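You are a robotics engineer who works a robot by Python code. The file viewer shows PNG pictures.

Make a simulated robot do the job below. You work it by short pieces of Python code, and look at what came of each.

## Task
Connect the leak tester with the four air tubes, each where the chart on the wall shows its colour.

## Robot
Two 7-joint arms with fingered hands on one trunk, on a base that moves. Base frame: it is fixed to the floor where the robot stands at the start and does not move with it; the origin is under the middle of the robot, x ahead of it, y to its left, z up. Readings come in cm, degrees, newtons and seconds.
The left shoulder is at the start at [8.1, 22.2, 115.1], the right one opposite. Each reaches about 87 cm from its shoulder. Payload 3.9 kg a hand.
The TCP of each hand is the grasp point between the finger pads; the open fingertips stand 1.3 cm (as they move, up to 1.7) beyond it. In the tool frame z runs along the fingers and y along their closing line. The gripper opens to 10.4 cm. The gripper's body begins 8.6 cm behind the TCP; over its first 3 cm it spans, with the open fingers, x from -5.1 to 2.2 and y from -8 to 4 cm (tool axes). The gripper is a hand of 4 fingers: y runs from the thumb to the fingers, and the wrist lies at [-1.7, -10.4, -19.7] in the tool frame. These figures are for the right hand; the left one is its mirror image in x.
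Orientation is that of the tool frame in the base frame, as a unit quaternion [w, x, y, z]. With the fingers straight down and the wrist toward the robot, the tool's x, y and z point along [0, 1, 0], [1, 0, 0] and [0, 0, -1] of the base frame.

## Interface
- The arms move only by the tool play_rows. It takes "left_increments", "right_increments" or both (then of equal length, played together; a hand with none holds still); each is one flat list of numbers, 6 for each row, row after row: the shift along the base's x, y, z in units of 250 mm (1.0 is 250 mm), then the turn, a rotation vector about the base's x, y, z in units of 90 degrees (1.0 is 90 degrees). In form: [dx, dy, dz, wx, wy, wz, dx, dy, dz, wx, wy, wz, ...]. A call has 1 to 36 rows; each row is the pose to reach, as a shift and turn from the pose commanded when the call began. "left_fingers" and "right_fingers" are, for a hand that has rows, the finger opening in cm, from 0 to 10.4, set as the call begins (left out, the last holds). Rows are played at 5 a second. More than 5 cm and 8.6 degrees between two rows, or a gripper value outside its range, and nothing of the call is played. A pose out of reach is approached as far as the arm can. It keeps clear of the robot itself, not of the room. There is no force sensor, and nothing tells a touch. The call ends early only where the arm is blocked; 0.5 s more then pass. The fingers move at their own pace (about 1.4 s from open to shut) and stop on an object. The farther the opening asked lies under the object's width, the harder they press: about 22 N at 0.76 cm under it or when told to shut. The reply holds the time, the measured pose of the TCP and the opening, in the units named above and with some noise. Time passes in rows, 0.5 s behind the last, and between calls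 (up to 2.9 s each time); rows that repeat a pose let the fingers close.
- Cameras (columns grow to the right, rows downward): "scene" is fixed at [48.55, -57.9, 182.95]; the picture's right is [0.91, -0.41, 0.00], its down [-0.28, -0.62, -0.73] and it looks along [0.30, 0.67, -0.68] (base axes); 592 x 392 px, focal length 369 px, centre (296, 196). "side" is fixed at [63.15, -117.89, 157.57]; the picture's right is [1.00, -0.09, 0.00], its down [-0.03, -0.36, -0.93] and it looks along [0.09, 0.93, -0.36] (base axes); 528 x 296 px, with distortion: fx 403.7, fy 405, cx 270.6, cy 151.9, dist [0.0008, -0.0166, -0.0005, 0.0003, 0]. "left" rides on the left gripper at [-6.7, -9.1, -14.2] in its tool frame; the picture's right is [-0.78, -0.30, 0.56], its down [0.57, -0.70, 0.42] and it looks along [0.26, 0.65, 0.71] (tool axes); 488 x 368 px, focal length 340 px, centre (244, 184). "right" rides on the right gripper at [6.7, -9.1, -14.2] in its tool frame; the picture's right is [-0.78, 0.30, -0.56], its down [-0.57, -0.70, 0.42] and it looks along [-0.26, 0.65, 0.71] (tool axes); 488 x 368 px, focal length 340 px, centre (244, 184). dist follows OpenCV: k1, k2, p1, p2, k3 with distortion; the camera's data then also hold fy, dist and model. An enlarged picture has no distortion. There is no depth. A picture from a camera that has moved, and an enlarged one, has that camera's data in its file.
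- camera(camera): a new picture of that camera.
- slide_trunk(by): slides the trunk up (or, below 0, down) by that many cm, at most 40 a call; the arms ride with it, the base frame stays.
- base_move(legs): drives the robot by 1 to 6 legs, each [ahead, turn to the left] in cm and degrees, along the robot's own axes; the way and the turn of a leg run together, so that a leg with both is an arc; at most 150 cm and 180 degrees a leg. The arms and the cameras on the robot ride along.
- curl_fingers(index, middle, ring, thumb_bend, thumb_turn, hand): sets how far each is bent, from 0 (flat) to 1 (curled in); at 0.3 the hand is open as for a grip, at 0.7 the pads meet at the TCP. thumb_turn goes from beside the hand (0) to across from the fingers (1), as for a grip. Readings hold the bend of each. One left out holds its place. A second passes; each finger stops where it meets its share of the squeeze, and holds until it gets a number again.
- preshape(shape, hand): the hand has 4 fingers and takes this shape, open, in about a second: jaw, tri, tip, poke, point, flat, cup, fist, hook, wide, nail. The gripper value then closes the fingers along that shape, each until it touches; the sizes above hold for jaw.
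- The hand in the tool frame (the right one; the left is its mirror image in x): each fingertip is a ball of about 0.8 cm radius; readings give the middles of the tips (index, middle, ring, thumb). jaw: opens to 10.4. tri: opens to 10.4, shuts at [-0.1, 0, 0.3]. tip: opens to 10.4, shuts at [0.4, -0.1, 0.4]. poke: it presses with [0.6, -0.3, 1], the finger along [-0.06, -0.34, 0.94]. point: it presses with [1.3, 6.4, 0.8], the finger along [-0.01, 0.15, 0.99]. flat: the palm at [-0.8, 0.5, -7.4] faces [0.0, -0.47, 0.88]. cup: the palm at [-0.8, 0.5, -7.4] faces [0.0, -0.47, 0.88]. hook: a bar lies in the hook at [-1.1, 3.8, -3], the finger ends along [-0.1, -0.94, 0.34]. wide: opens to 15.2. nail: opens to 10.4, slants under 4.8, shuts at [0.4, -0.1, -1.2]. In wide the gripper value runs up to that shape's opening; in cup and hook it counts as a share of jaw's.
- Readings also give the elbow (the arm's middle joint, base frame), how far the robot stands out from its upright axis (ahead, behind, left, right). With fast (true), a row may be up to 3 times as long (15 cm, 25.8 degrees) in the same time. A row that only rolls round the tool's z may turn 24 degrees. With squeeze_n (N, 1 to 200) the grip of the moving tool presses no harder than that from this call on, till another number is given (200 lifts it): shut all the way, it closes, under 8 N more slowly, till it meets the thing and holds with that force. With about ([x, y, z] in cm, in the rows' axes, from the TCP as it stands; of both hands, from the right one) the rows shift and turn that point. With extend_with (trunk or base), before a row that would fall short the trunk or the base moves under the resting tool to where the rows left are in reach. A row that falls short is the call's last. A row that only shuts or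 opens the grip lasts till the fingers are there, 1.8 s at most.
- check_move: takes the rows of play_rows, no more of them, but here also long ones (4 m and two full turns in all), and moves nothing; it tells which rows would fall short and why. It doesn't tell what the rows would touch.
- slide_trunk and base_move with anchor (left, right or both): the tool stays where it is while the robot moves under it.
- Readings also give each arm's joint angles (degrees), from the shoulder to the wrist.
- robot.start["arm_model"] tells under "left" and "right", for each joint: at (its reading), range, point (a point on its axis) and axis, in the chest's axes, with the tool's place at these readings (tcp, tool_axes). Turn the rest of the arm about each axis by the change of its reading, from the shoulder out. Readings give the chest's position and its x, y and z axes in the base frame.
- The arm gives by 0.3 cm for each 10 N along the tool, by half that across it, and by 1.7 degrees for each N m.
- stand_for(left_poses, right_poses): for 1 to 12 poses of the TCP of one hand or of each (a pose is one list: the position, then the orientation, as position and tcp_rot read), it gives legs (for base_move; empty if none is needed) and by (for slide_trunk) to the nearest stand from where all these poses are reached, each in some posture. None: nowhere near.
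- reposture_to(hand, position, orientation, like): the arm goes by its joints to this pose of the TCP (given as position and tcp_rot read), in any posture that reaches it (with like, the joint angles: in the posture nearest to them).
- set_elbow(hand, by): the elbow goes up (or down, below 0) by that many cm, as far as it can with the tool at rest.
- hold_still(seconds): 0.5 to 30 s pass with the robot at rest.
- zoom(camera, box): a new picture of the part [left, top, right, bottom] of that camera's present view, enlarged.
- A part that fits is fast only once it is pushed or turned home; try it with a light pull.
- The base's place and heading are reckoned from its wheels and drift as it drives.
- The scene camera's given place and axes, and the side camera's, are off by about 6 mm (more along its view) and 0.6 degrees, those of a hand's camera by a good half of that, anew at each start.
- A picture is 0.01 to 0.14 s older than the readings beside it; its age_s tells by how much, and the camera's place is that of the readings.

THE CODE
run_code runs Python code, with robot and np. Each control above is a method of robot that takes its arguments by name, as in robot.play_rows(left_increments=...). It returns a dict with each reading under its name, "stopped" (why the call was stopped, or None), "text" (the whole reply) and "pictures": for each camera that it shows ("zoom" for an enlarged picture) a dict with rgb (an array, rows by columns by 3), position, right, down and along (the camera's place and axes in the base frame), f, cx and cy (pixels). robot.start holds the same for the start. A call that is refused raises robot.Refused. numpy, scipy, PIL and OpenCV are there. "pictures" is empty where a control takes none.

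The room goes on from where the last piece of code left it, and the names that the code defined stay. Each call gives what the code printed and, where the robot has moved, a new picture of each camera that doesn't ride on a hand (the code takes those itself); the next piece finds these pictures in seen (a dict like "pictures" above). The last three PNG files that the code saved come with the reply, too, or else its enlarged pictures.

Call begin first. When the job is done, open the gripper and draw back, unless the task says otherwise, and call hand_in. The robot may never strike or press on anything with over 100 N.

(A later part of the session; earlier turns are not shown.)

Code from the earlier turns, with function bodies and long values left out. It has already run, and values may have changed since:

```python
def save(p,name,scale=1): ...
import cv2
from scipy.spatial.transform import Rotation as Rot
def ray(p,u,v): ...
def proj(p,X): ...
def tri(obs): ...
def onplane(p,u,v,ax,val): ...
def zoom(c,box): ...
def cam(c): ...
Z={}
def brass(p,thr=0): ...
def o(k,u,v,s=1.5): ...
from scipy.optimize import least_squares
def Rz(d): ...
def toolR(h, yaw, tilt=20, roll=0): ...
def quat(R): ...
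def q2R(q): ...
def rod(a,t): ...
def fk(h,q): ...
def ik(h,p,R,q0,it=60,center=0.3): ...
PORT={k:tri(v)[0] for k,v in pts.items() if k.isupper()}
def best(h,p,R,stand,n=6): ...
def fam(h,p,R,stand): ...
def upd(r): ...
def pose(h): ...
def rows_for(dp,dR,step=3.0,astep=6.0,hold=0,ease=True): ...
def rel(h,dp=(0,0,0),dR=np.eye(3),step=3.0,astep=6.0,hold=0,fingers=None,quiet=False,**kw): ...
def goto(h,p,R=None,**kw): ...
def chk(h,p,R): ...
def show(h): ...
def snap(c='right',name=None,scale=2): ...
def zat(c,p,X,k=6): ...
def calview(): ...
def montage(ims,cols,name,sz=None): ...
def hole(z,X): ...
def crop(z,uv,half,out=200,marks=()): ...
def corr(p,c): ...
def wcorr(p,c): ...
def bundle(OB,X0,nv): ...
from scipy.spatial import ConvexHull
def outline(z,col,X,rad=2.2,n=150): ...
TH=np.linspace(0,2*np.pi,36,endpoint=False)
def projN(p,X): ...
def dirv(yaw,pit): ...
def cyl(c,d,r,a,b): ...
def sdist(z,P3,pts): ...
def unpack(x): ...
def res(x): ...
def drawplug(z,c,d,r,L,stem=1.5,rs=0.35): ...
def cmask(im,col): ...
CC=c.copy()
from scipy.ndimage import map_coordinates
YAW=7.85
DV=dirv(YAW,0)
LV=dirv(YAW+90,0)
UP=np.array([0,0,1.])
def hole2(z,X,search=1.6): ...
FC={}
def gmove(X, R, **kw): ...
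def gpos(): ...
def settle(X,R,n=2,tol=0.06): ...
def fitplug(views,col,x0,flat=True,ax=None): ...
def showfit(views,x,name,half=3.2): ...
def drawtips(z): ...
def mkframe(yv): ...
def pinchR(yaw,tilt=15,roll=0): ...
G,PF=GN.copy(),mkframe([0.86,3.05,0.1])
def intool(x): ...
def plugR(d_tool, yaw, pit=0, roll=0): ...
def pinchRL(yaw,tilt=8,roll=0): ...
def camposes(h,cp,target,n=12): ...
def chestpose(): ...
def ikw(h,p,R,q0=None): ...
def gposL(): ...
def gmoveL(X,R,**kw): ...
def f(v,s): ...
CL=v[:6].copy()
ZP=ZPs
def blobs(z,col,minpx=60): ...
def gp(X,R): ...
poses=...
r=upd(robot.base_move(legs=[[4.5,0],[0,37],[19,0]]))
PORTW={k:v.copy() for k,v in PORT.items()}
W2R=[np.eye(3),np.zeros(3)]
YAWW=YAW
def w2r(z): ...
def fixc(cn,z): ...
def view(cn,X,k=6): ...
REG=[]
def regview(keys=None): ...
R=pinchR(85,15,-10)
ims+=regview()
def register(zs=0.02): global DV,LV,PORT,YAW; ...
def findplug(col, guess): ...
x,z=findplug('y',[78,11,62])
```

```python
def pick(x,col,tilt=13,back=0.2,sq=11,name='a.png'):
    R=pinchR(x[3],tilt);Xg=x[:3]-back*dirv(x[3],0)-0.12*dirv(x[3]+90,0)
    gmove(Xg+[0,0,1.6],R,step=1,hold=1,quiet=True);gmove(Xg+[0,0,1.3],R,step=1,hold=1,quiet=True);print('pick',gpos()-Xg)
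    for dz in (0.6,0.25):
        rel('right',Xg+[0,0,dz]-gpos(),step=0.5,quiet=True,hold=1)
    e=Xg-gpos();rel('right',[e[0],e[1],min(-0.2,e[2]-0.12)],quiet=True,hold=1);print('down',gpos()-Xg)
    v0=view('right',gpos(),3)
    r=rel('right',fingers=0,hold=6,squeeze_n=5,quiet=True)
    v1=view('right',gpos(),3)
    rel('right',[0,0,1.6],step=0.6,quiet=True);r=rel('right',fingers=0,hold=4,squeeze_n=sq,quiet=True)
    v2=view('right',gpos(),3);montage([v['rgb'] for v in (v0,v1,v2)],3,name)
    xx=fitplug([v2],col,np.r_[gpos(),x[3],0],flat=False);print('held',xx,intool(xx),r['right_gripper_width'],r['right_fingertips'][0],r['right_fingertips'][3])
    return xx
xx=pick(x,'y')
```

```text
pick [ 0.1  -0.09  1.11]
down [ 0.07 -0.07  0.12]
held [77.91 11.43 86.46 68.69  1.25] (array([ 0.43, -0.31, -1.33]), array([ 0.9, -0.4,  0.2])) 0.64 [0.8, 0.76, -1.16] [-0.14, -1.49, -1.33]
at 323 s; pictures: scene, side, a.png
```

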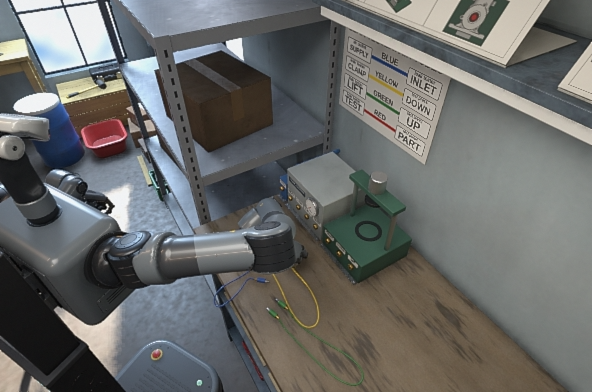

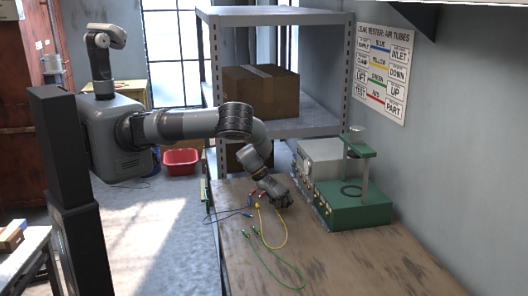

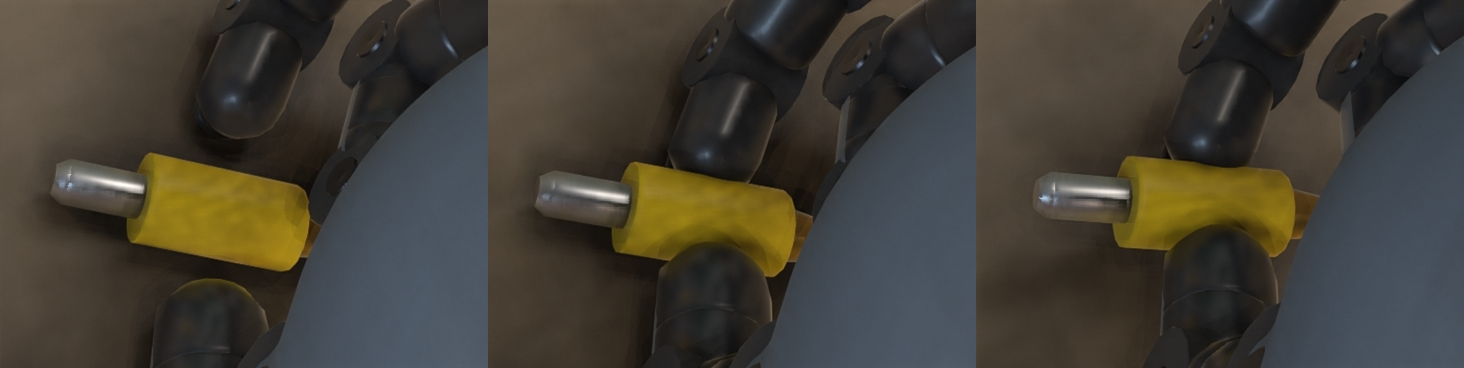

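```python
cT,dT=intool(xx);TIPL=2.68
def plugpose():
    p,R=pose('right');c=p+R@cT;d=R@dT;return np.r_[c,np.degrees(np.arctan2(d[1],d[0])),np.degrees(np.arcsin(d[2]))]
def tipto(port,gap,roll,dl=0,dz=0,**kw):
    R=plugR(dT,YAW,0,roll);Xt=PORT[port]-gap*DV+dl*LV+dz*UP
    return goto('right',Xt-R@(cT+TIPL*dT),R,**kw)
def tiperr(port):
    x=plugpose();t=x[:3]+TIPL*dirv(*x[3:])-PORT[port];return np.array([t@DV,t@LV,t[2],x[3]-YAW,x[4]])
rel('right',[0,0,3],step=1,quiet=True)
tipto('DOWN',7,10,dz=1,step=1.5,astep=4,quiet=True);tipto('DOWN',3,10,step=1,hold=2);print(tiperr('DOWN'))
x0=plugpose();vs=[view('right',x0[:3]+DV,3.5),view('side',x0[:3]),view('scene',x0[:3])]
x=fitplug(vs[:1],'y',x0,flat=False);print(x0,x,intool(x));showfit(vs,x,'a.png');snap(name='b.png',scale=1.5)
```

```text
right t 329.4 p [84.67, 3.42, 87.6] q [-0.082, 0.983, -0.142, 0.08] w 0.67 J [79.7, 84.6, -102.7, 83.3, -91.2, 84.8, -20.2] elb [63.6, -12.56, 124.44]
[-3.13 -0.12 -0.09  0.03  0.02]
[84.92  3.4  89.01  8.12  0.02] [84.81  3.38 88.67  5.33  0.97] (array([ 0.29, -0.19, -1.02]), array([ 0.92, -0.36,  0.18]))
at 329 s; pictures: scene, side, a.png, b.png
```

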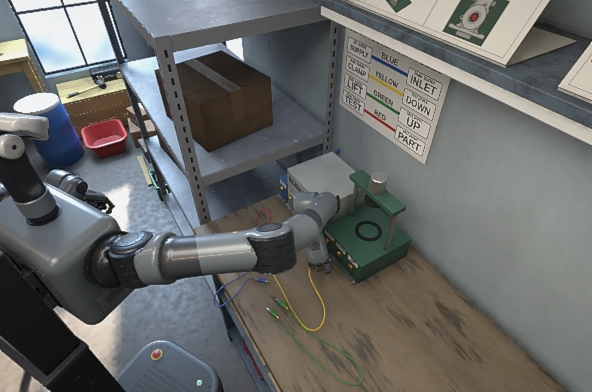

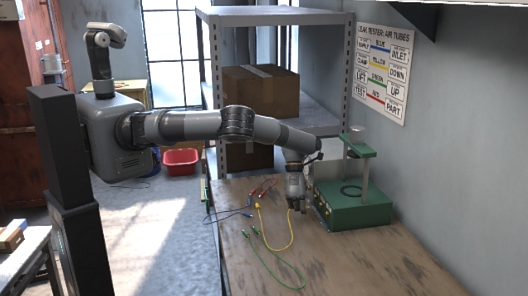

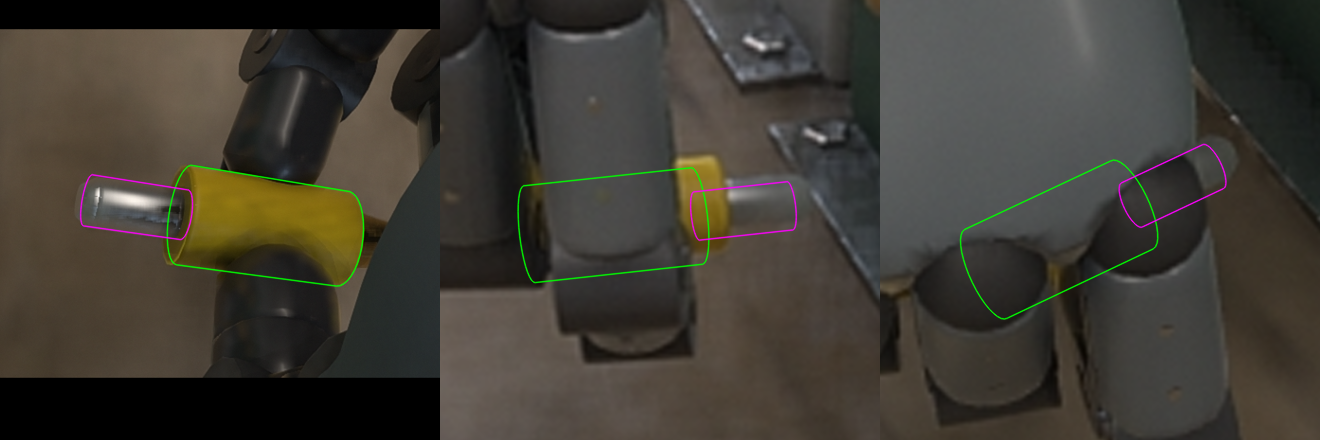

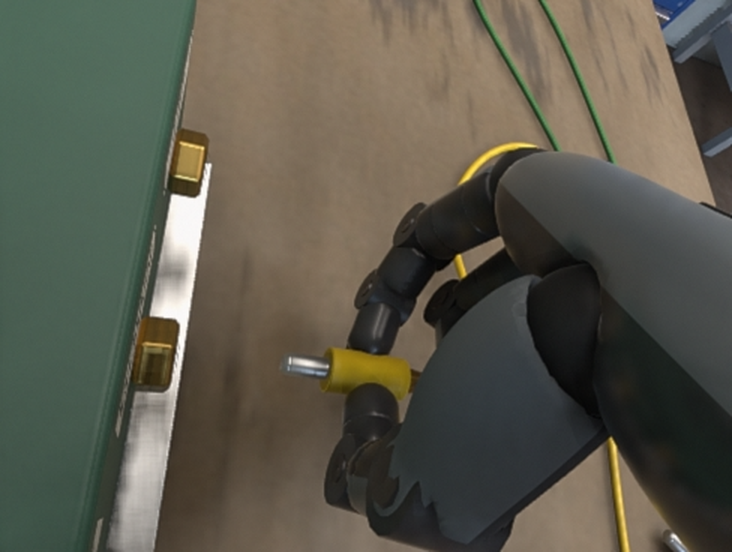

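```python
TIPL=2.75;TH2=np.linspace(0,2*np.pi,72,endpoint=False)
def basis(d):
    u=np.cross(d,[0.01,0.02,1]);u/=np.linalg.norm(u);return u,np.cross(d,u)
def edgepts(z,x,hand):
    # returns list of (axial s, radius, angle, kind) on the plug's visible outline
    c,d=x[:3],dirv(*x[3:]);u,v=basis(d);w=z['position']-c;wa=w@d;wr=np.array([w@u,w@v]);ph=np.arctan2(wr[1],wr[0]);D=np.linalg.norm(wr);E=[]
    for r,ss,kind in ((0.7,[1.15,1.05,0.95,0.85,0.75,-0.75,-0.9,-1.05,-1.15] if hand else [1.2,1.1,1.0,0.9],'b'),(0.35,np.linspace(1.55,2.45,9),'s')):
        for sg in (1,-1):
            for s in ss:E.append((s,r,ph+sg*np.arccos(r/D),kind,'side'))
    far=ph+np.pi if wa>1.25 else ph
    for a in (-75,-62,-50,-40,40,50,62,75):E.append((1.25,0.7,far+np.radians(a),'b','front'))
    if wa>1.6 and hand:
        for a in (-50,-30,-10,10,30,50):E.append((1.25,0.7,ph+np.radians(a),'i','front'))
    if hand:
        for a in (-50,-30,-10,10,30,50):E.append((-1.25,0.7,ph+np.radians(a),'b','rear'))
    for a in (-30,0,30):E.append((TIPL,0.2,(ph+np.pi if wa>TIPL else ph)+np.radians(a),'s','front'))
    return E
def e3d(x,E):
    c,d=x[:3],dirv(*x[3:]);u,v=basis(d);A=np.array([e[:3] for e in E],float)
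    return c+A[:,:1]*d+A[:,1:2]*(np.cos(A[:,2:3])*u+np.sin(A[:,2:3])*v)
def refine(vs,col,x0,prior=None,ws=(0.25,0.15,0.08,0.06)):
    x=np.array(x0,float);data=[]
    for z in vs:
        im=cv2.GaussianBlur(z['rgb'].astype(np.float32),(0,0),0.8);data.append((z,np.sqrt(im+4),cmask(z['rgb'],col)))
    for w in ws:
        M=[]
        for z,im,mk in data:
            dist=(x[:3]-z['position'])@z['along'];sc=z['f']/dist;hand=dist<35;E=edgepts(z,x,hand);P=projN(z,e3d(x,E));d=dirv(*x[3:]);u,v=basis(d)
            ax=proj(z,x[:3]+0.1*d)-proj(z,x[:3]);ax/=np.linalg.norm(ax)
            for e,p in zip(E,P):
                if e[4]=='side':
                    n=np.array([-ax[1],ax[0]]);n*=np.sign(n@(p-proj(z,x[:3]+e[0]*d)))
                else:
                    t=projN(z,e3d(x,[(e[0],e[1],e[2]+0.02)]))[0]-p;n=np.array([-t[1],t[0]]);n/=np.linalg.norm(n)+1e-9;n*=np.sign(n@ax)*(1 if e[4]=='front' else -1)
                W=max(w*sc,2.0);s=np.arange(-W-1,W+1.01,0.25);q=p+s[:,None]*n-0.5
                if q.min()<1 or q[:,0].max()>im.shape[1]-2 or q[:,1].max()>im.shape[0]-2:continue
                pr=np.stack([map_coordinates(im[...,k],[q[:,1],q[:,0]],order=1) for k in range(3)],1)
                g=np.linalg.norm(pr[8:]-pr[:-8],axis=1);ss=s[4:-4];j=np.argmax(g*np.exp(-0.5*(ss/W)**2))
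                if g[j]<0.7 or j in(0,len(g)-1):continue
                pe=p+ss[j]*n
                if e[3]=='b':
                    qi=(pe-n*max(2.5,0.07*sc)).astype(int);qo=(pe+n*max(2.5,0.07*sc)).astype(int)
                    if not(0<=qi[0]<mk.shape[1] and 0<=qi[1]<mk.shape[0]):continue
                    if e[4]!='front' and not mk[qi[1],qi[0]]:continue
                M.append((z,e,pe,n,sc,0.02 if hand else 0.035))
        def f(y):
            R_=[]
            for z,_,_ in data:
                mm=[m for m in M if m[0] is z]
                if not mm:continue
                P=projN(z,e3d(y,[m[1] for m in mm]));dd=np.array([(p-m[2])@m[3]/m[4]/max(m[5],w/3) for p,m in zip(P,mm)]);R_.append(np.sign(dd)*np.sqrt(np.log1p(dd*dd)))
            R_.append((y-x0)/np.array([0.3,0.3,0.3,8,8]) if prior is None else (y-prior[0])/prior[1]);return np.concatenate(R_)
        x=least_squares(f,x,x_scale=[1,1,1,20,20]).x
    return x
def drawplug(z,c,d,r=0.7,L=2.5,stem=None,rs=0.35):
    im=z['rgb'].astype(np.uint8).copy()
    for P3,col in ((cyl(c,d,r,-L/2,L/2),(0,255,0)),(np.r_[cyl(c,d,rs,L/2,TIPL-0.22),cyl(c,d,0.2,TIPL-0.1,TIPL)],(255,0,255))):
        q=projN(z,P3);h=ConvexHull(q);cv2.polylines(im,[((q[h.vertices]-0.5)*16).astype(np.int32)],True,col,1,cv2.LINE_AA,4)
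    return im
xr=refine(vs[:2],'y',x0+[0,0,-0.1,-2,0]);print(xr,intool(xr));showfit(vs,xr,'a.png',2.4)
xr1=refine(vs[:1],'y',x0+[0,0,-0.1,-2,0]);print(xr1)
```

```text
[84.96  3.47 88.92  4.42 -3.01] (array([ 0.44, -0.36, -1.23]), array([ 0.91, -0.33,  0.24]))
[84.95  3.47 88.93  4.24 -3.37]
at 329 s; pictures: a.png
```

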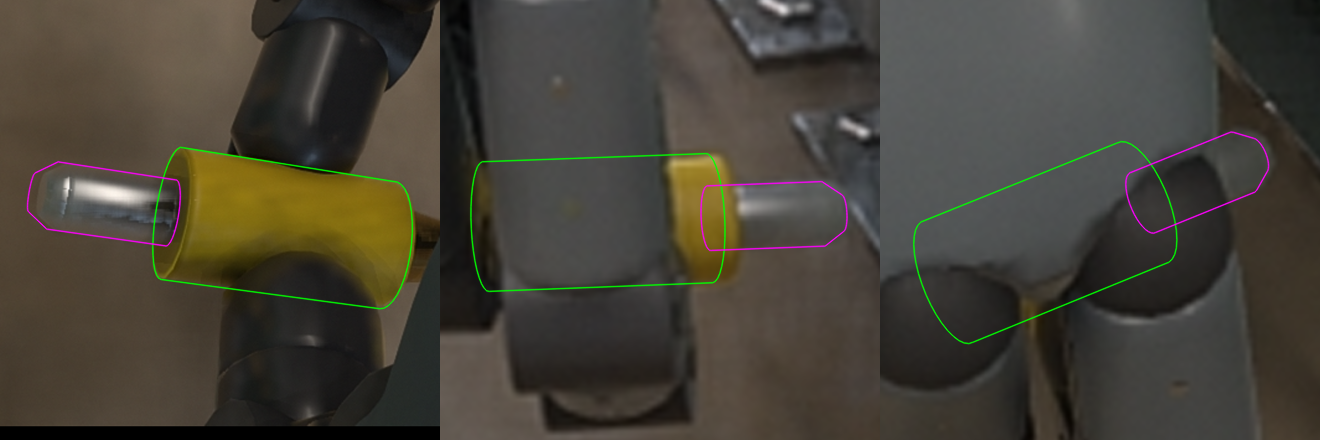

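```python
cT,dT=intool(xr)
def align(port,gap,roll,n=3,dl=0,dz=0):
    for i in range(n):
        tipto(port,gap,roll,dl,dz,step=0.8,hold=1,quiet=True);e=tiperr(port)-[-gap,dl,dz,0,0]
        if np.abs(e[1:3]).max()<0.06 and abs(e[0])<0.15:break
    print('tip',tiperr(port))
def look(port,col,name='a.png',fit=True,cams=('right','side','scene')):
    x0=plugpose();vs=[view(c,x0[:3]+1.3*DV,3 if c=='right' else 6) for c in cams];x=refine(vs[:2],col,x0) if fit else x0
    ims=[]
    for z in vs:
        zz=dict(z);half=2.8;sc=z['f']/((x[:3]-z['position'])@z['along']);out=460;s=out/(2*half*sc);uv=proj(z,x[:3]+1.4*DV)
        zz['rgb']=crop(z,uv,half*sc,out);zz['f']=z['f']*s;zz['cx']=(z['cx']-uv[0])*s+out/2;zz['cy']=(z['cy']-uv[1])*s+out/2
        im=drawplug(zz,x[:3],dirv(*x[3:]));q=projN(zz,PORT[port]+0.43*(np.cos(TH)[:,None]*LV+np.sin(TH)[:,None]*UP))
        cv2.polylines(im,[((q-0.5)*16).astype(np.int32)],True,(0,255,255),1,cv2.LINE_AA,4);ims.append((im,zz['rgb']))
    montage([i[0] for i in ims]+[i[1] for i in ims],len(ims),name)
    t=x[:3]+TIPL*dirv(*x[3:])-PORT[port];print('seen tip',np.array([t@DV,t@LV,t[2],x[3]-YAW,x[4]]),'model',tiperr(port));return x
align('DOWN',0.4,10);x=look('DOWN','y')
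```

```text
tip [-0.36 -0.07 -0.05 -0.12 -0.1 ]
seen tip [-0.25 -0.04 -0.09 -0.3   0.14] model [-0.36 -0.07 -0.05 -0.12 -0.1 ]
at 332 s; pictures: scene, side, a.png
```

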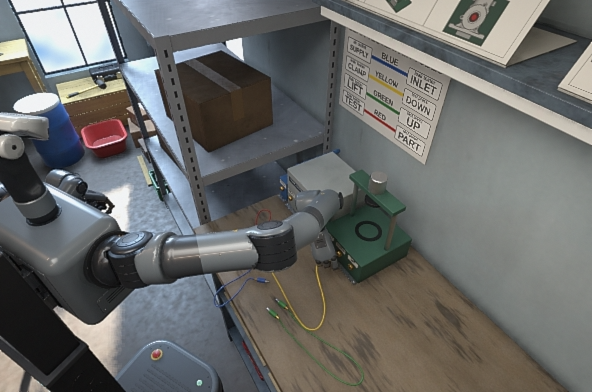

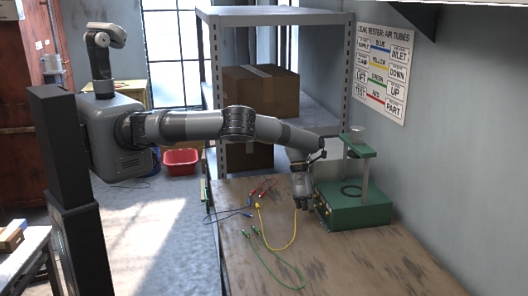

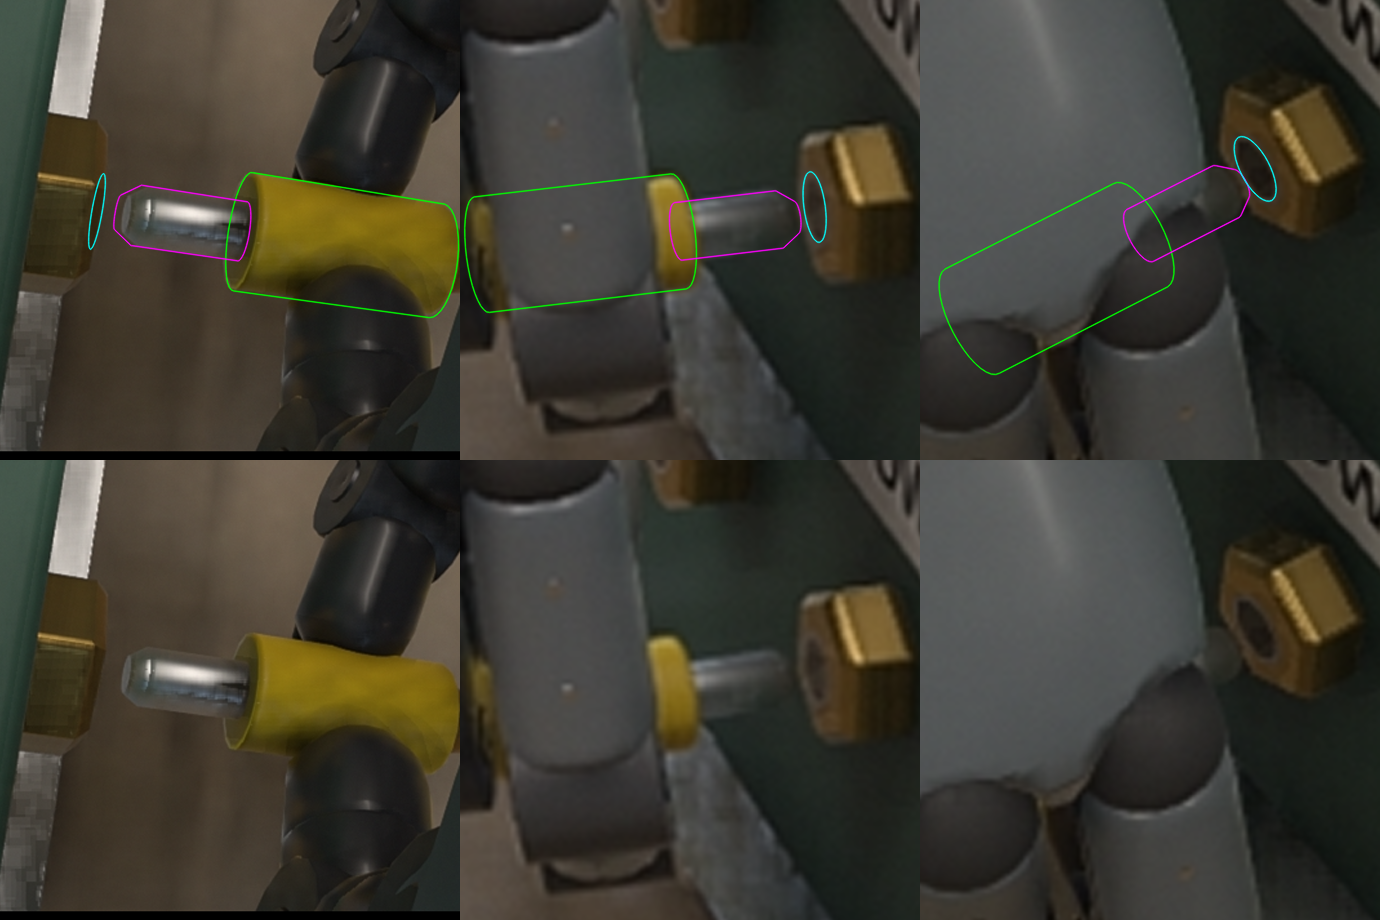

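```python
cT,dT=intool(x);TIPL=2.68
def push(port,steps,corrg=0.7):
    for s in steps:
        e=tiperr(port);lat=-corrg*(e[1]*LV+e[2]*UP) if e[0]<0.3 else 0*UP
        r=rel('right',s*DV+lat,step=0.25,quiet=True);print('push',s,tiperr(port),r['right_gripper_width'],r['right_fingertips'][0],r['right_fingertips'][3])
        if r.get('stopped'):break
push('DOWN',[0.2,0.3,0.3,0.3]);x=look('DOWN','y')
```

```text
push 0.2 [-0.22 -0.07 -0.06 -0.3   0.14] 0.67 [0.79, 0.85, -1.17] [-0.01, -1.43, -1.34]
push 0.3 [ 0.1   0.16 -0.1  -0.3   0.14] 0.67 [0.79, 0.85, -1.17] [-0.01, -1.43, -1.34]
push 0.3 [ 0.36 -0.07 -0.05 -0.3   0.14] 0.67 [0.79, 0.85, -1.17] [-0.01, -1.43, -1.34]
push 0.3 [ 0.63 -0.05  0.06 -0.3   0.14] 0.67 [0.79, 0.85, -1.17] [-0.01, -1.43, -1.37]
seen tip [ 0.49 -0.06 -0.01  2.23 -2.43] model [ 0.63 -0.05  0.06 -0.3   0.14]
at 335 s; pictures: scene, side, a.png
```

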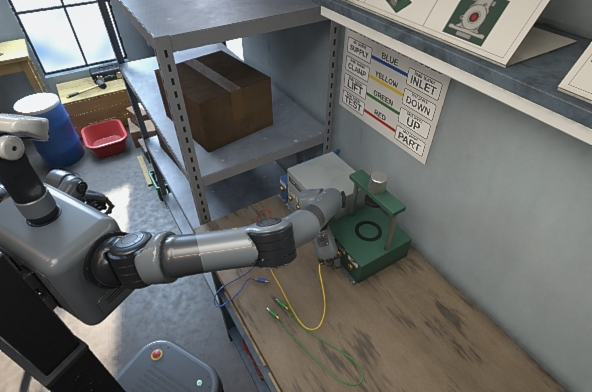

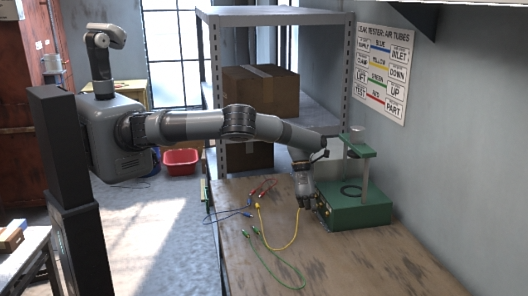

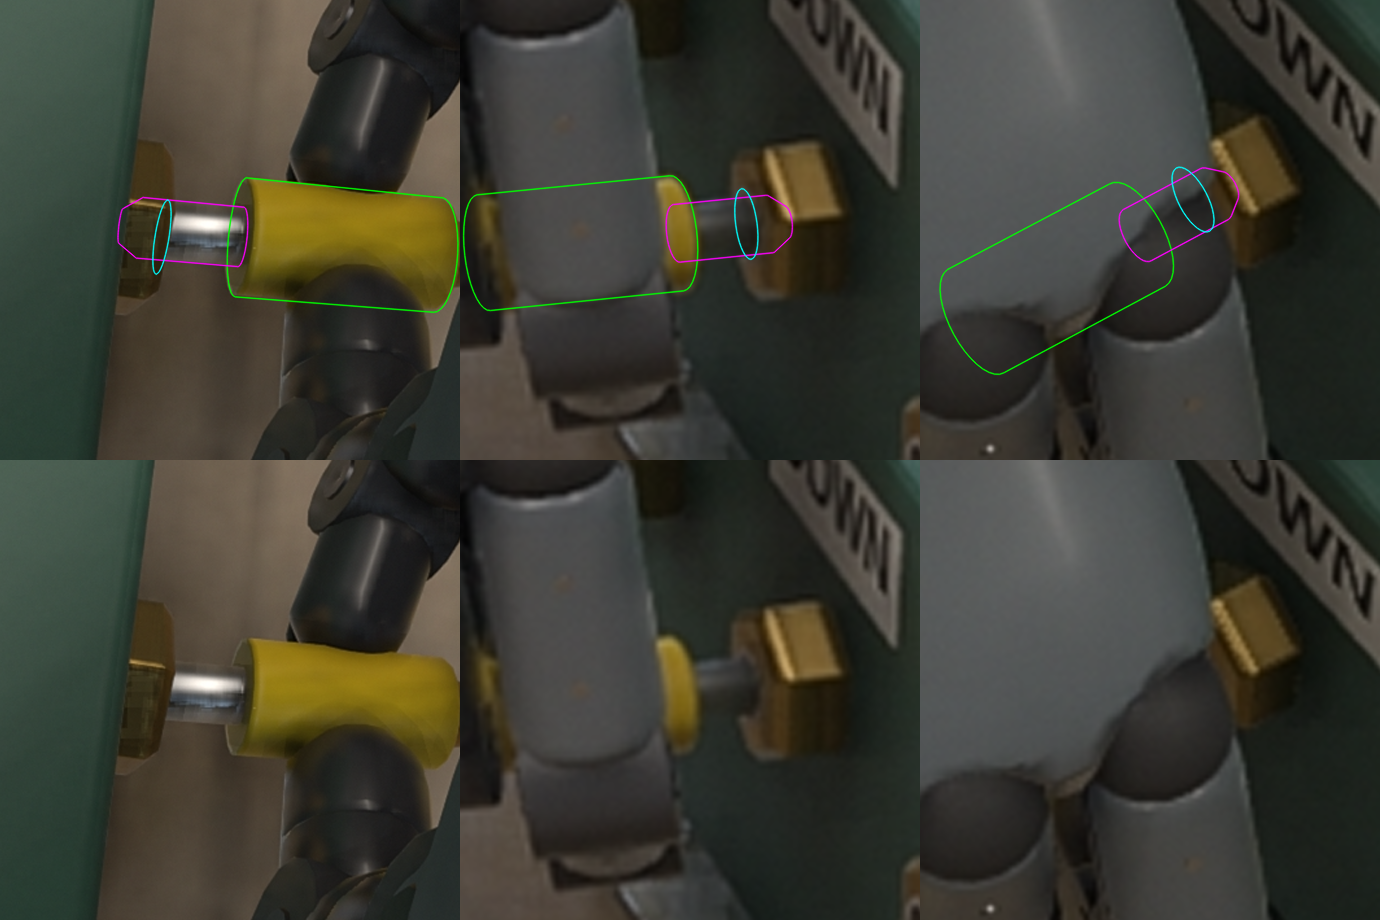

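```python
push('DOWN',[0.3,0.3,0.3]);x=look('DOWN','y')
```

```text
push 0.3 [ 0.86  0.13  0.04 -0.41  0.14] 0.67 [0.79, 0.85, -1.17] [-0.01, -1.43, -1.37]
push 0.3 [ 1.11 -0.11 -0.01 -0.41  0.14] 0.67 [0.79, 0.85, -1.17] [-0.01, -1.43, -1.37]
push 0.3 [ 1.13 -0.1  -0.05 -0.31  0.12] 0.66 [0.79, 0.85, -1.17] [-0.16, -1.43, -1.35]
seen tip [  1.17   0.    -0.3   -1.61 -11.7 ] model [ 1.13 -0.1  -0.05 -0.31  0.12]
at 337 s; pictures: scene, side, a.png
```

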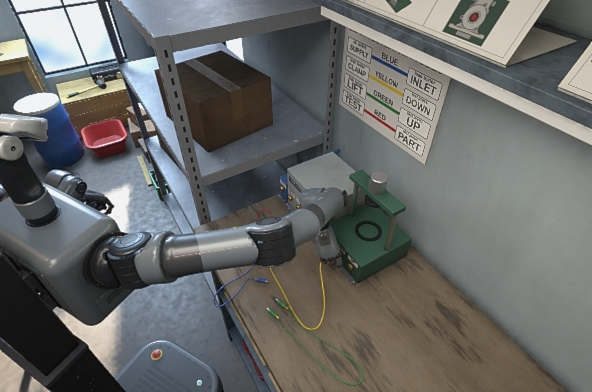

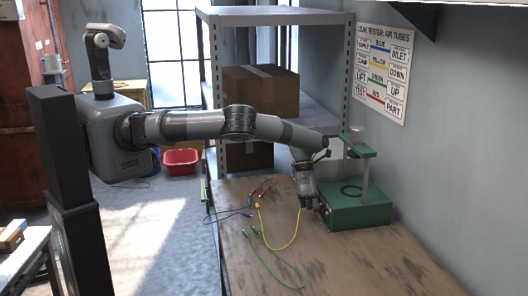

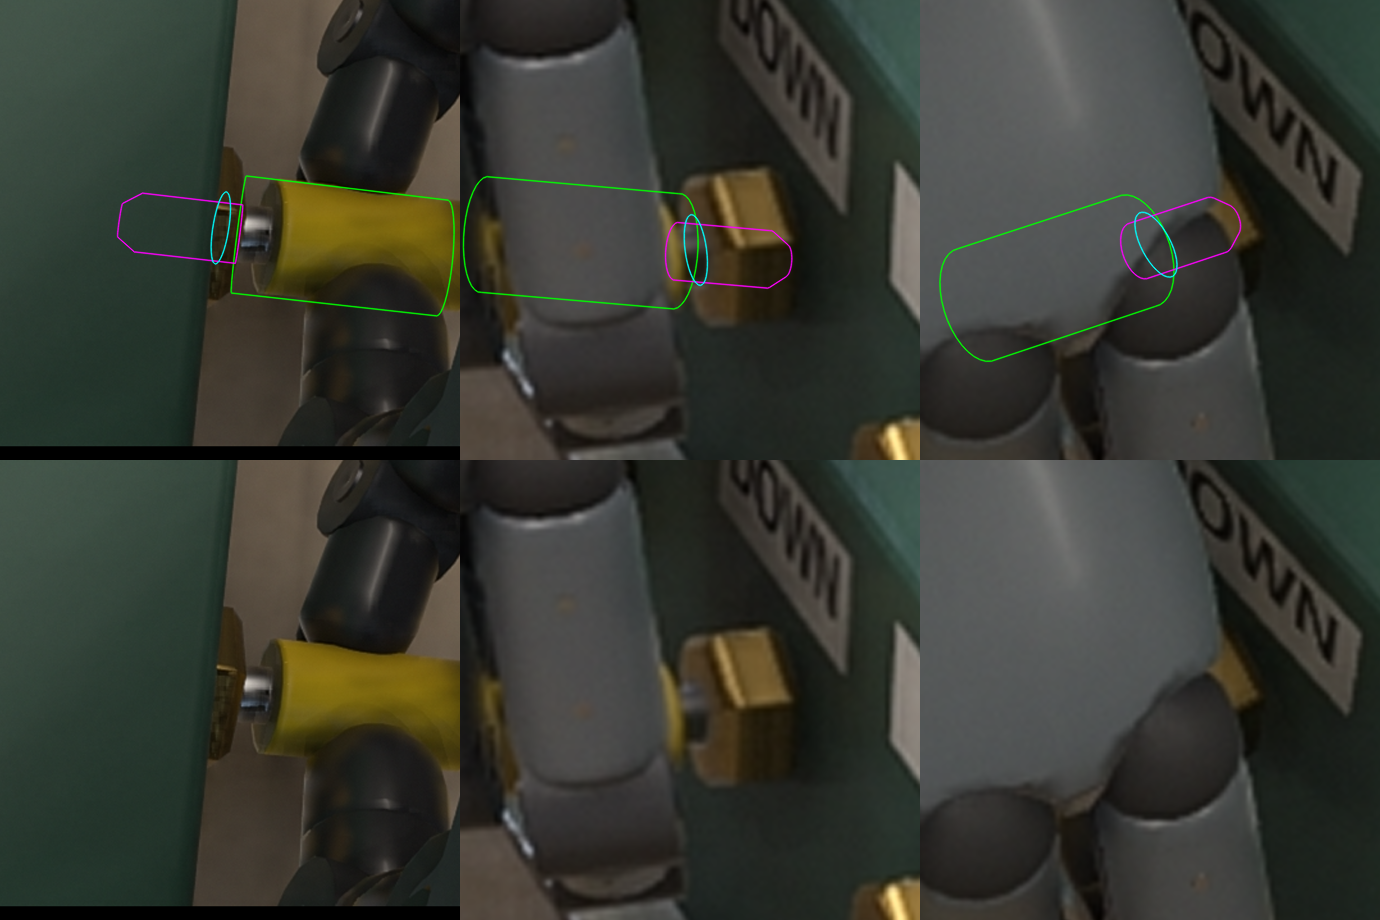

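```python
def gapview(port,cams=('right','side'),out=400,half=2.4):
    ims=[]
    for c in cams:
        X_=PORT[port]-0.9*DV;z=view(c,X_,3 if c!='side' and c!='scene' else 6);sc=z['f']/((X_-z['position'])@z['along']);ims.append(crop(z,proj(z,X_),half*sc,out))
    return ims
rel('right',fingers=0,hold=3,squeeze_n=15,quiet=True)
ims=gapview('DOWN')
for i in range(2):
    push('DOWN',[0.3]);ims+=gapview('DOWN')
montage(ims[::2]+ims[1::2],3,'a.png')
```

```text
push 0.3 [ 1.47 -0.04  0.06 -0.3   0.01] 0.7 [0.79, 0.85, -1.17] [-0.16, -1.43, -1.35]
push 0.3 [ 1.77  0.04  0.1  -0.31  0.12] 0.7 [0.79, 0.79, -1.13] [-0.16, -1.43, -1.35]
at 339 s; pictures: scene, side, a.png
```

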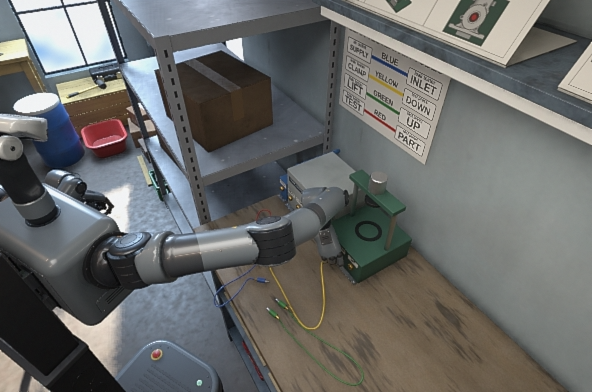

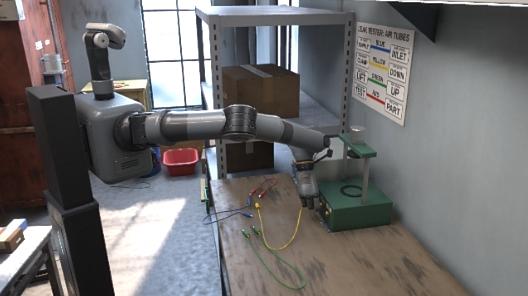

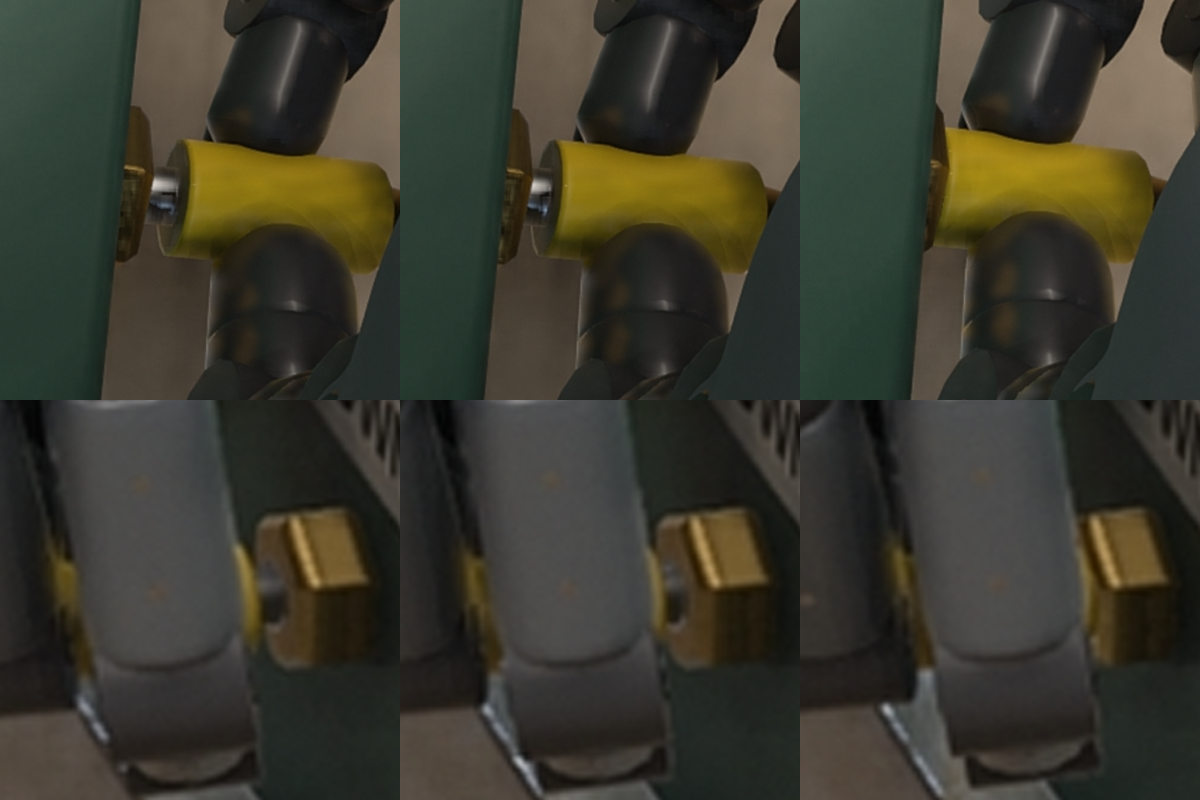

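```python
push('DOWN',[0.12]);ims=gapview('DOWN')
push('DOWN',[-0.55,-0.35]);ims+=gapview('DOWN')
push('DOWN',[0.25]);rel('right',fingers=2.3,hold=5,quiet=True);ims+=gapview('DOWN')
montage(ims[::2]+ims[1::2],3,'a.png')
```

```text
push 0.12 [ 1.78  0.04  0.09 -0.31  0.12] 0.7 [0.79, 0.79, -1.13] [-0.16, -1.43, -1.35]
push -0.55 [ 1.54 -0.1   0.1  -0.21  0.23] 0.7 [0.79, 0.79, -1.13] [0.03, -1.47, -1.35]
push -0.35 [ 1.58  0.21  0.05 -0.19  0.4 ] 0.7 [0.79, 0.79, -1.13] [0.1, -1.28, -1.39]
push 0.25 [ 1.6  -0.01  0.06 -0.19  0.15] 0.7 [0.79, 0.79, -1.13] [0.1, -1.28, -1.39]
at 343 s; pictures: scene, side, a.png
```

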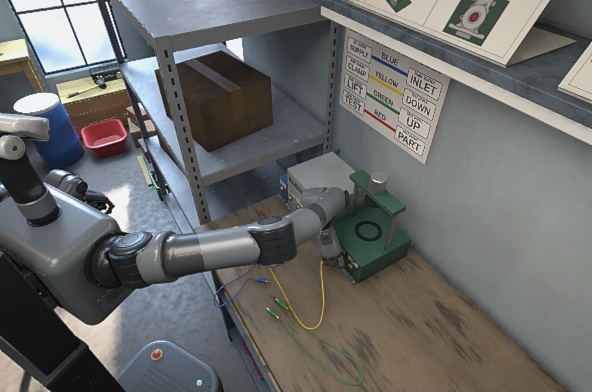

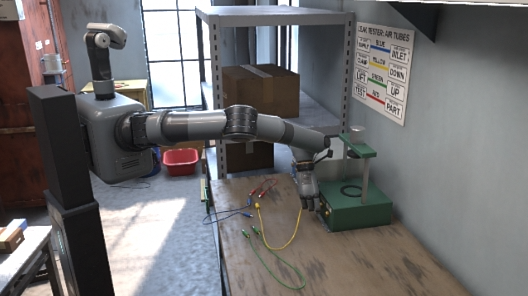

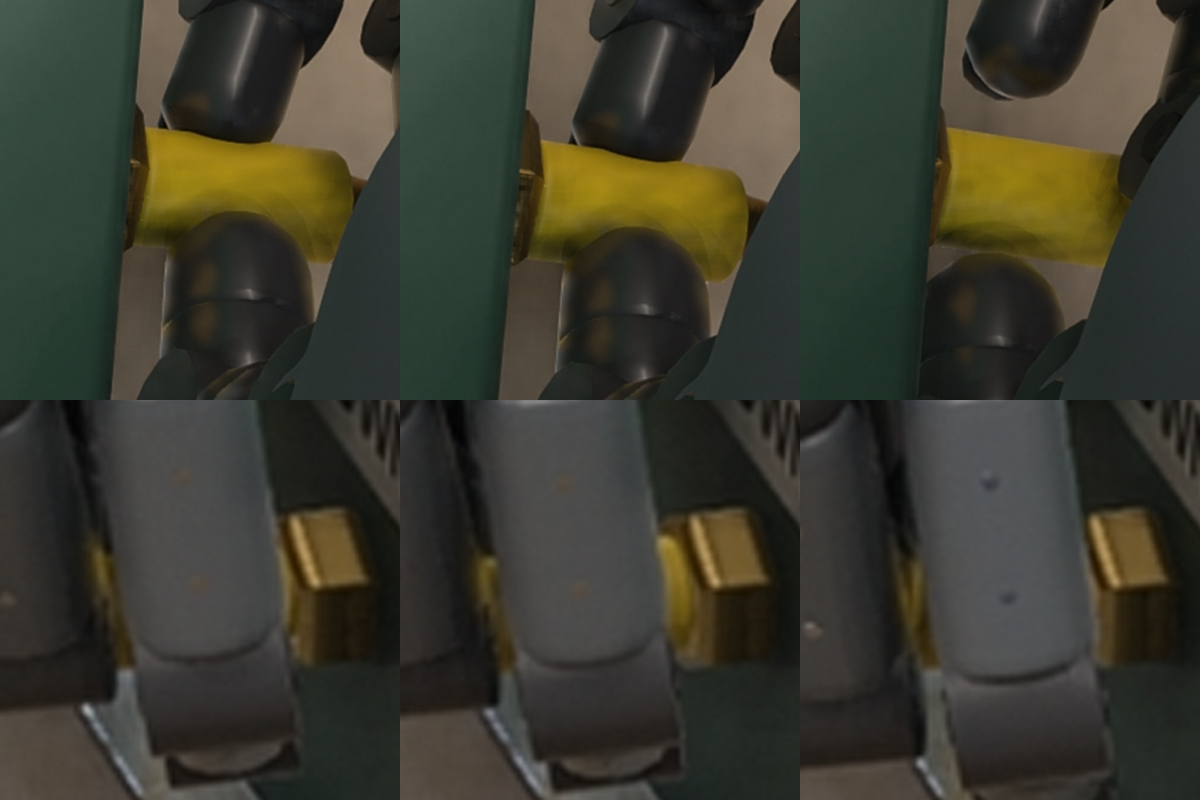

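```python
def leave(roll):
    u=Rot.from_rotvec(DV*np.radians(roll)).as_matrix()@UP
    rel('right',2.4*u-0.5*DV,step=0.6,quiet=True);rel('right',3*u-5*DV,step=1.5,quiet=True)
leave(10)
gmove([74,10,99],pinchR(70,15),fingers=2.7,hold=1)
snap(name='a.png');save(view('side',np.array([76,12,85.]),3.5),'b.png',2)
```

```text
right t 348.9 p [73.65, 9.96, 97.62] q [-0.078, 0.884, 0.45, 0.104] w 2.63 J [90.6, 109.7, -95.6, 132.7, -117.8, 79.0, -55.3] elb [55.56, -21.61, 128.75]
at 349 s; pictures: scene, side, a.png, b.png
```

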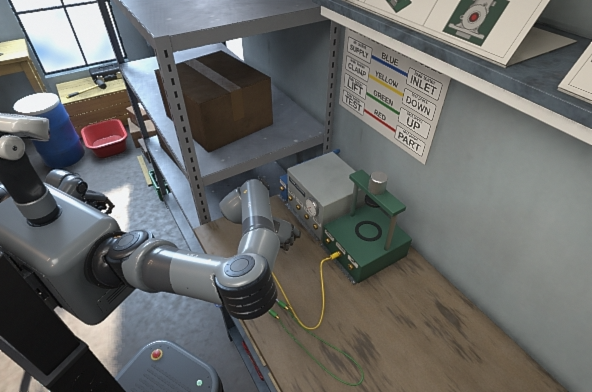

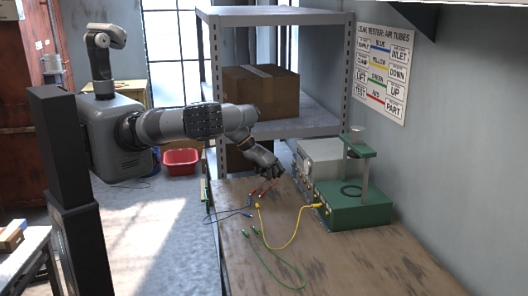

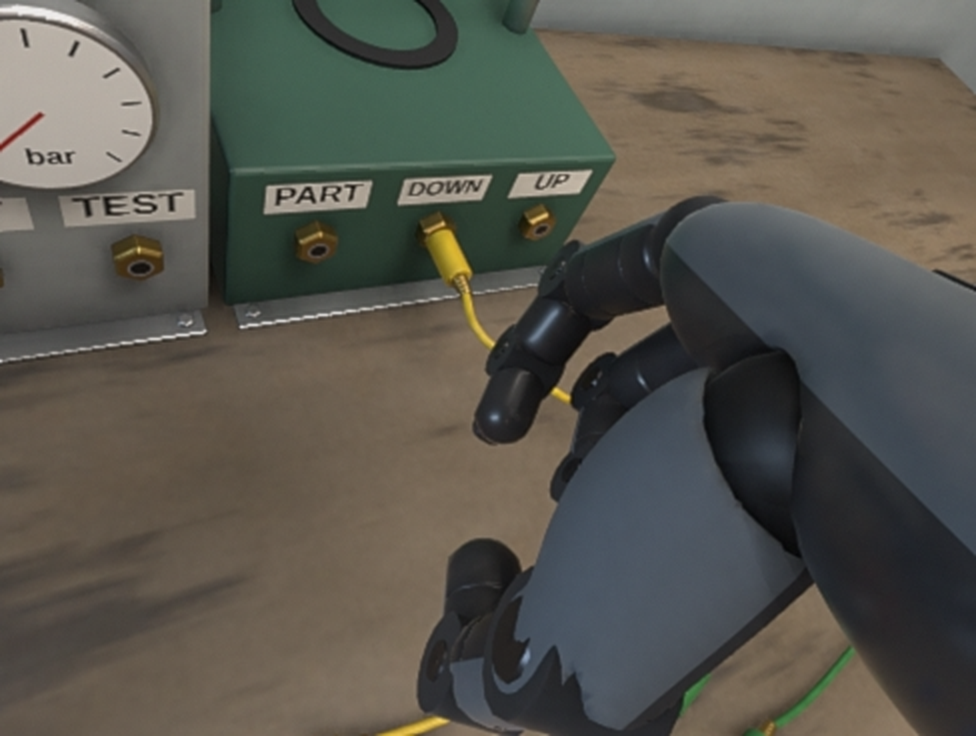

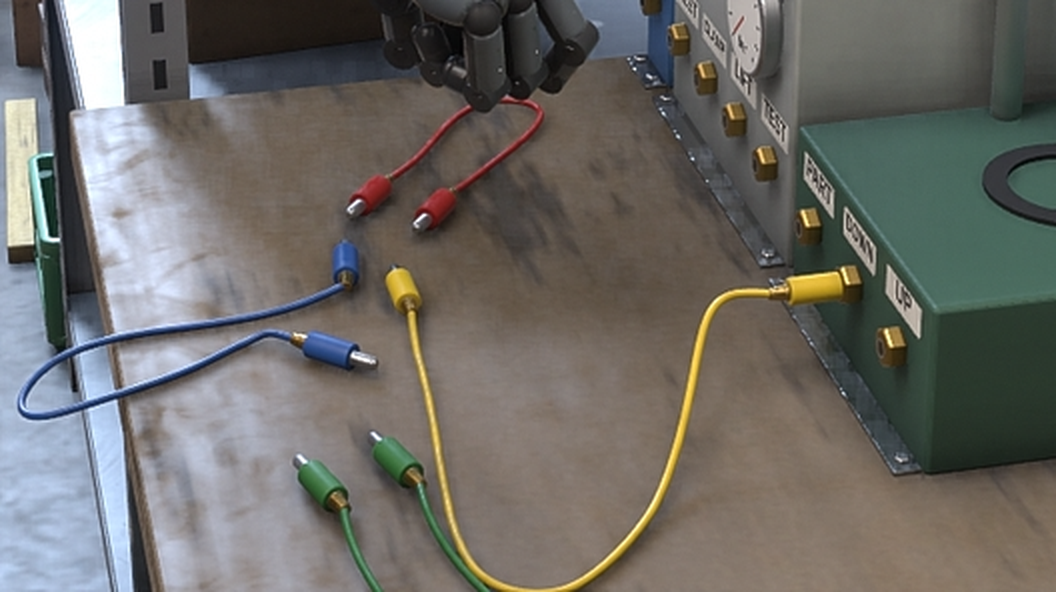

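```python
pp=np.array([71.65,12.34,89.74]);RR=q2R([-0.171,0.98,-0.097,0.043]);z=Z['prof']
for nm,t in (('cam',[6.7,-9.1,-14.2]),('wrist',[-1.7,-10.4,-19.7]),('flange',[-1.7,-6.2,-14.1])):print(nm,pp+RR@np.array(t),proj(z,pp+RR@np.array(t))*2)
S2=fixc('scene',Z['s2']);D2=fixc('side',Z['d2']);S1=fixc('scene',Z['s1'])
def rel_(X):X=X-PORT['INLET'];return np.array([X@DV,X@LV,X[2]])
for nm,a,b in (('board front',(326,535),(318,333)),('board back',(696,403),(603,308)),('board back low',(693,432),(601,330)),('tester FL',(585,508),(496,347)),('tester FR',(692,617),(536,399)),('box near',(349,459),(353,305))):
    X_,e=tri([(S2,a[0]/2,a[1]/2),(D2,b[0]/2,b[1]/2)]);print(nm,X_,rel_(X_),e)
X_,e=tri([(S1,331/1.5,133/1.5),(corr(Z['l1'],CL),346/1.5,123/1.5)]);print('gauge centre',rel_(X_),e)
print({k:rel_(v) for k,v in PORT.items()})
gmove([69.5,13,90],pinchR(102,13),hold=1)
x,z=findplug('y',[69.5,13.3,102]);print(x);showfit([z],x,'a.png');snap(name='b.png',scale=1.5)
```

```text
cam [ 78.13  14.73 106.52] [681.71  90.47]
wrist [ 69.5   15.85 111.7 ] [481.87 -22.65]
flange [ 69.42  13.81 105.01] [485.5  137.72]
board front [ 57.94  42.64 102.57] [-27.04  12.19  13.51] [0.04 0.04]
board back [108.01  49.42 103.13] [23.49 11.85 14.06] [0.17 0.17]
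board back low [107.63  48.87  99.14] [23.04 11.35 10.08] [0.28 0.28]
tester FL [ 87.37  37.59 100.85] [ 1.39  3.04 11.79] [0.03 0.03]
tester FR [ 90.52  16.14 100.55] [  1.49 -18.64  11.48] [0.27 0.27]
box near [ 63.77  54.62 103.48] [-19.58  23.23  14.42] [0.19 0.19]
gauge centre [ -0.55 -14.92   7.99] [0.22 0.22]
{'SUPPLY': array([ 0.03,  6.23, -0.01]), 'INLET': array([0., 0., 0.]), 'CLAMP': array([ 0.  , -5.59,  0.  ]), 'LIFT': array([  0.01, -11.18,   0.  ]), 'TEST': array([  0.01, -16.77,   0.  ]), 'PART': array([ -0.01, -24.15,   0.03]), 'DOWN': array([ -0.03, -30.34,   0.04]), 'UP': array([ -0.03, -36.53,   0.04])}
right t 350.7 p [69.8, 12.75, 88.72] q [-0.09, 0.725, 0.679, 0.074] w 2.63 J [79.0, 106.2, -101.4, 136.0, -137.4, 54.8, -66.7] elb [56.75, -20.64, 127.5]
[69.52 13.29 84.82 98.35 -0.01]
at 351 s; pictures: scene, side, a.png, b.png
```

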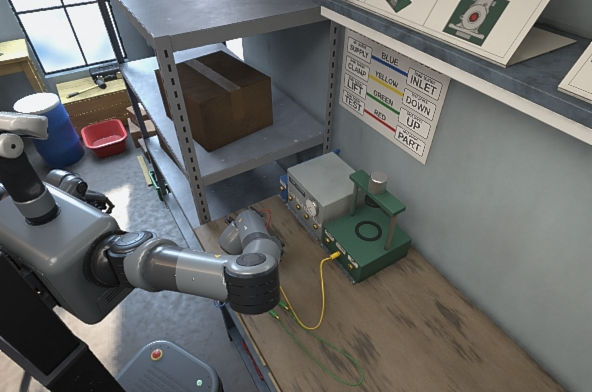

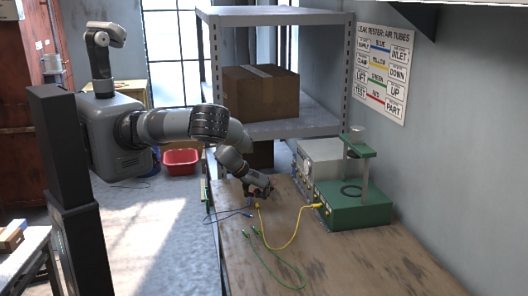

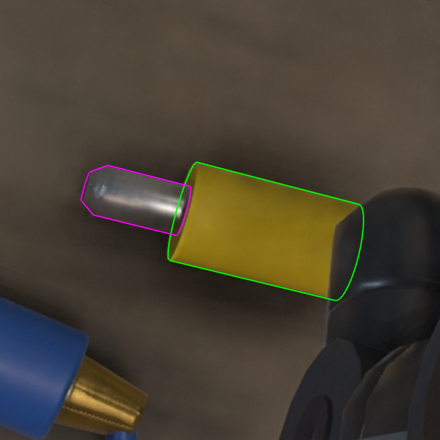

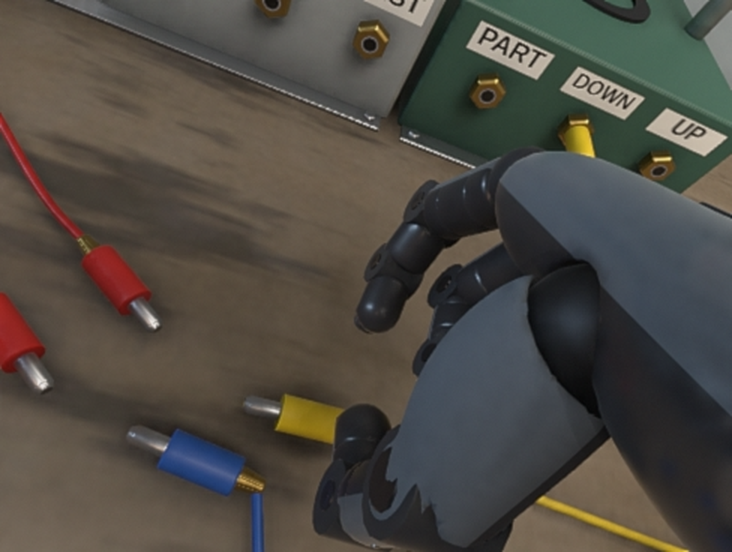

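```python
xx=pick(x,'y',tilt=13,back=0.55)
z=view('right',gpos()+0.8*dirv(x[3],0),3);xr=refine([z],'y',xx);print(xr,intool(xr));showfit([z],xr,'b.png',2.4)
```

```text
pick [-0.23  0.1   1.04]
down [-0.01  0.14 -0.06]
held [ 69.49  13.06  86.02 102.9    2.32] (array([ 0.5 , -0.38, -0.94]), array([ 0.92, -0.35,  0.18])) 0.75 [0.8, 0.92, -1.21] [-0.03, -1.58, -1.34]
[ 69.29  13.2   86.36 101.53  -1.03] (array([ 0.69, -0.62, -1.24]), array([ 0.91, -0.33,  0.24]))
at 359 s; pictures: scene, side, a.png, b.png
```

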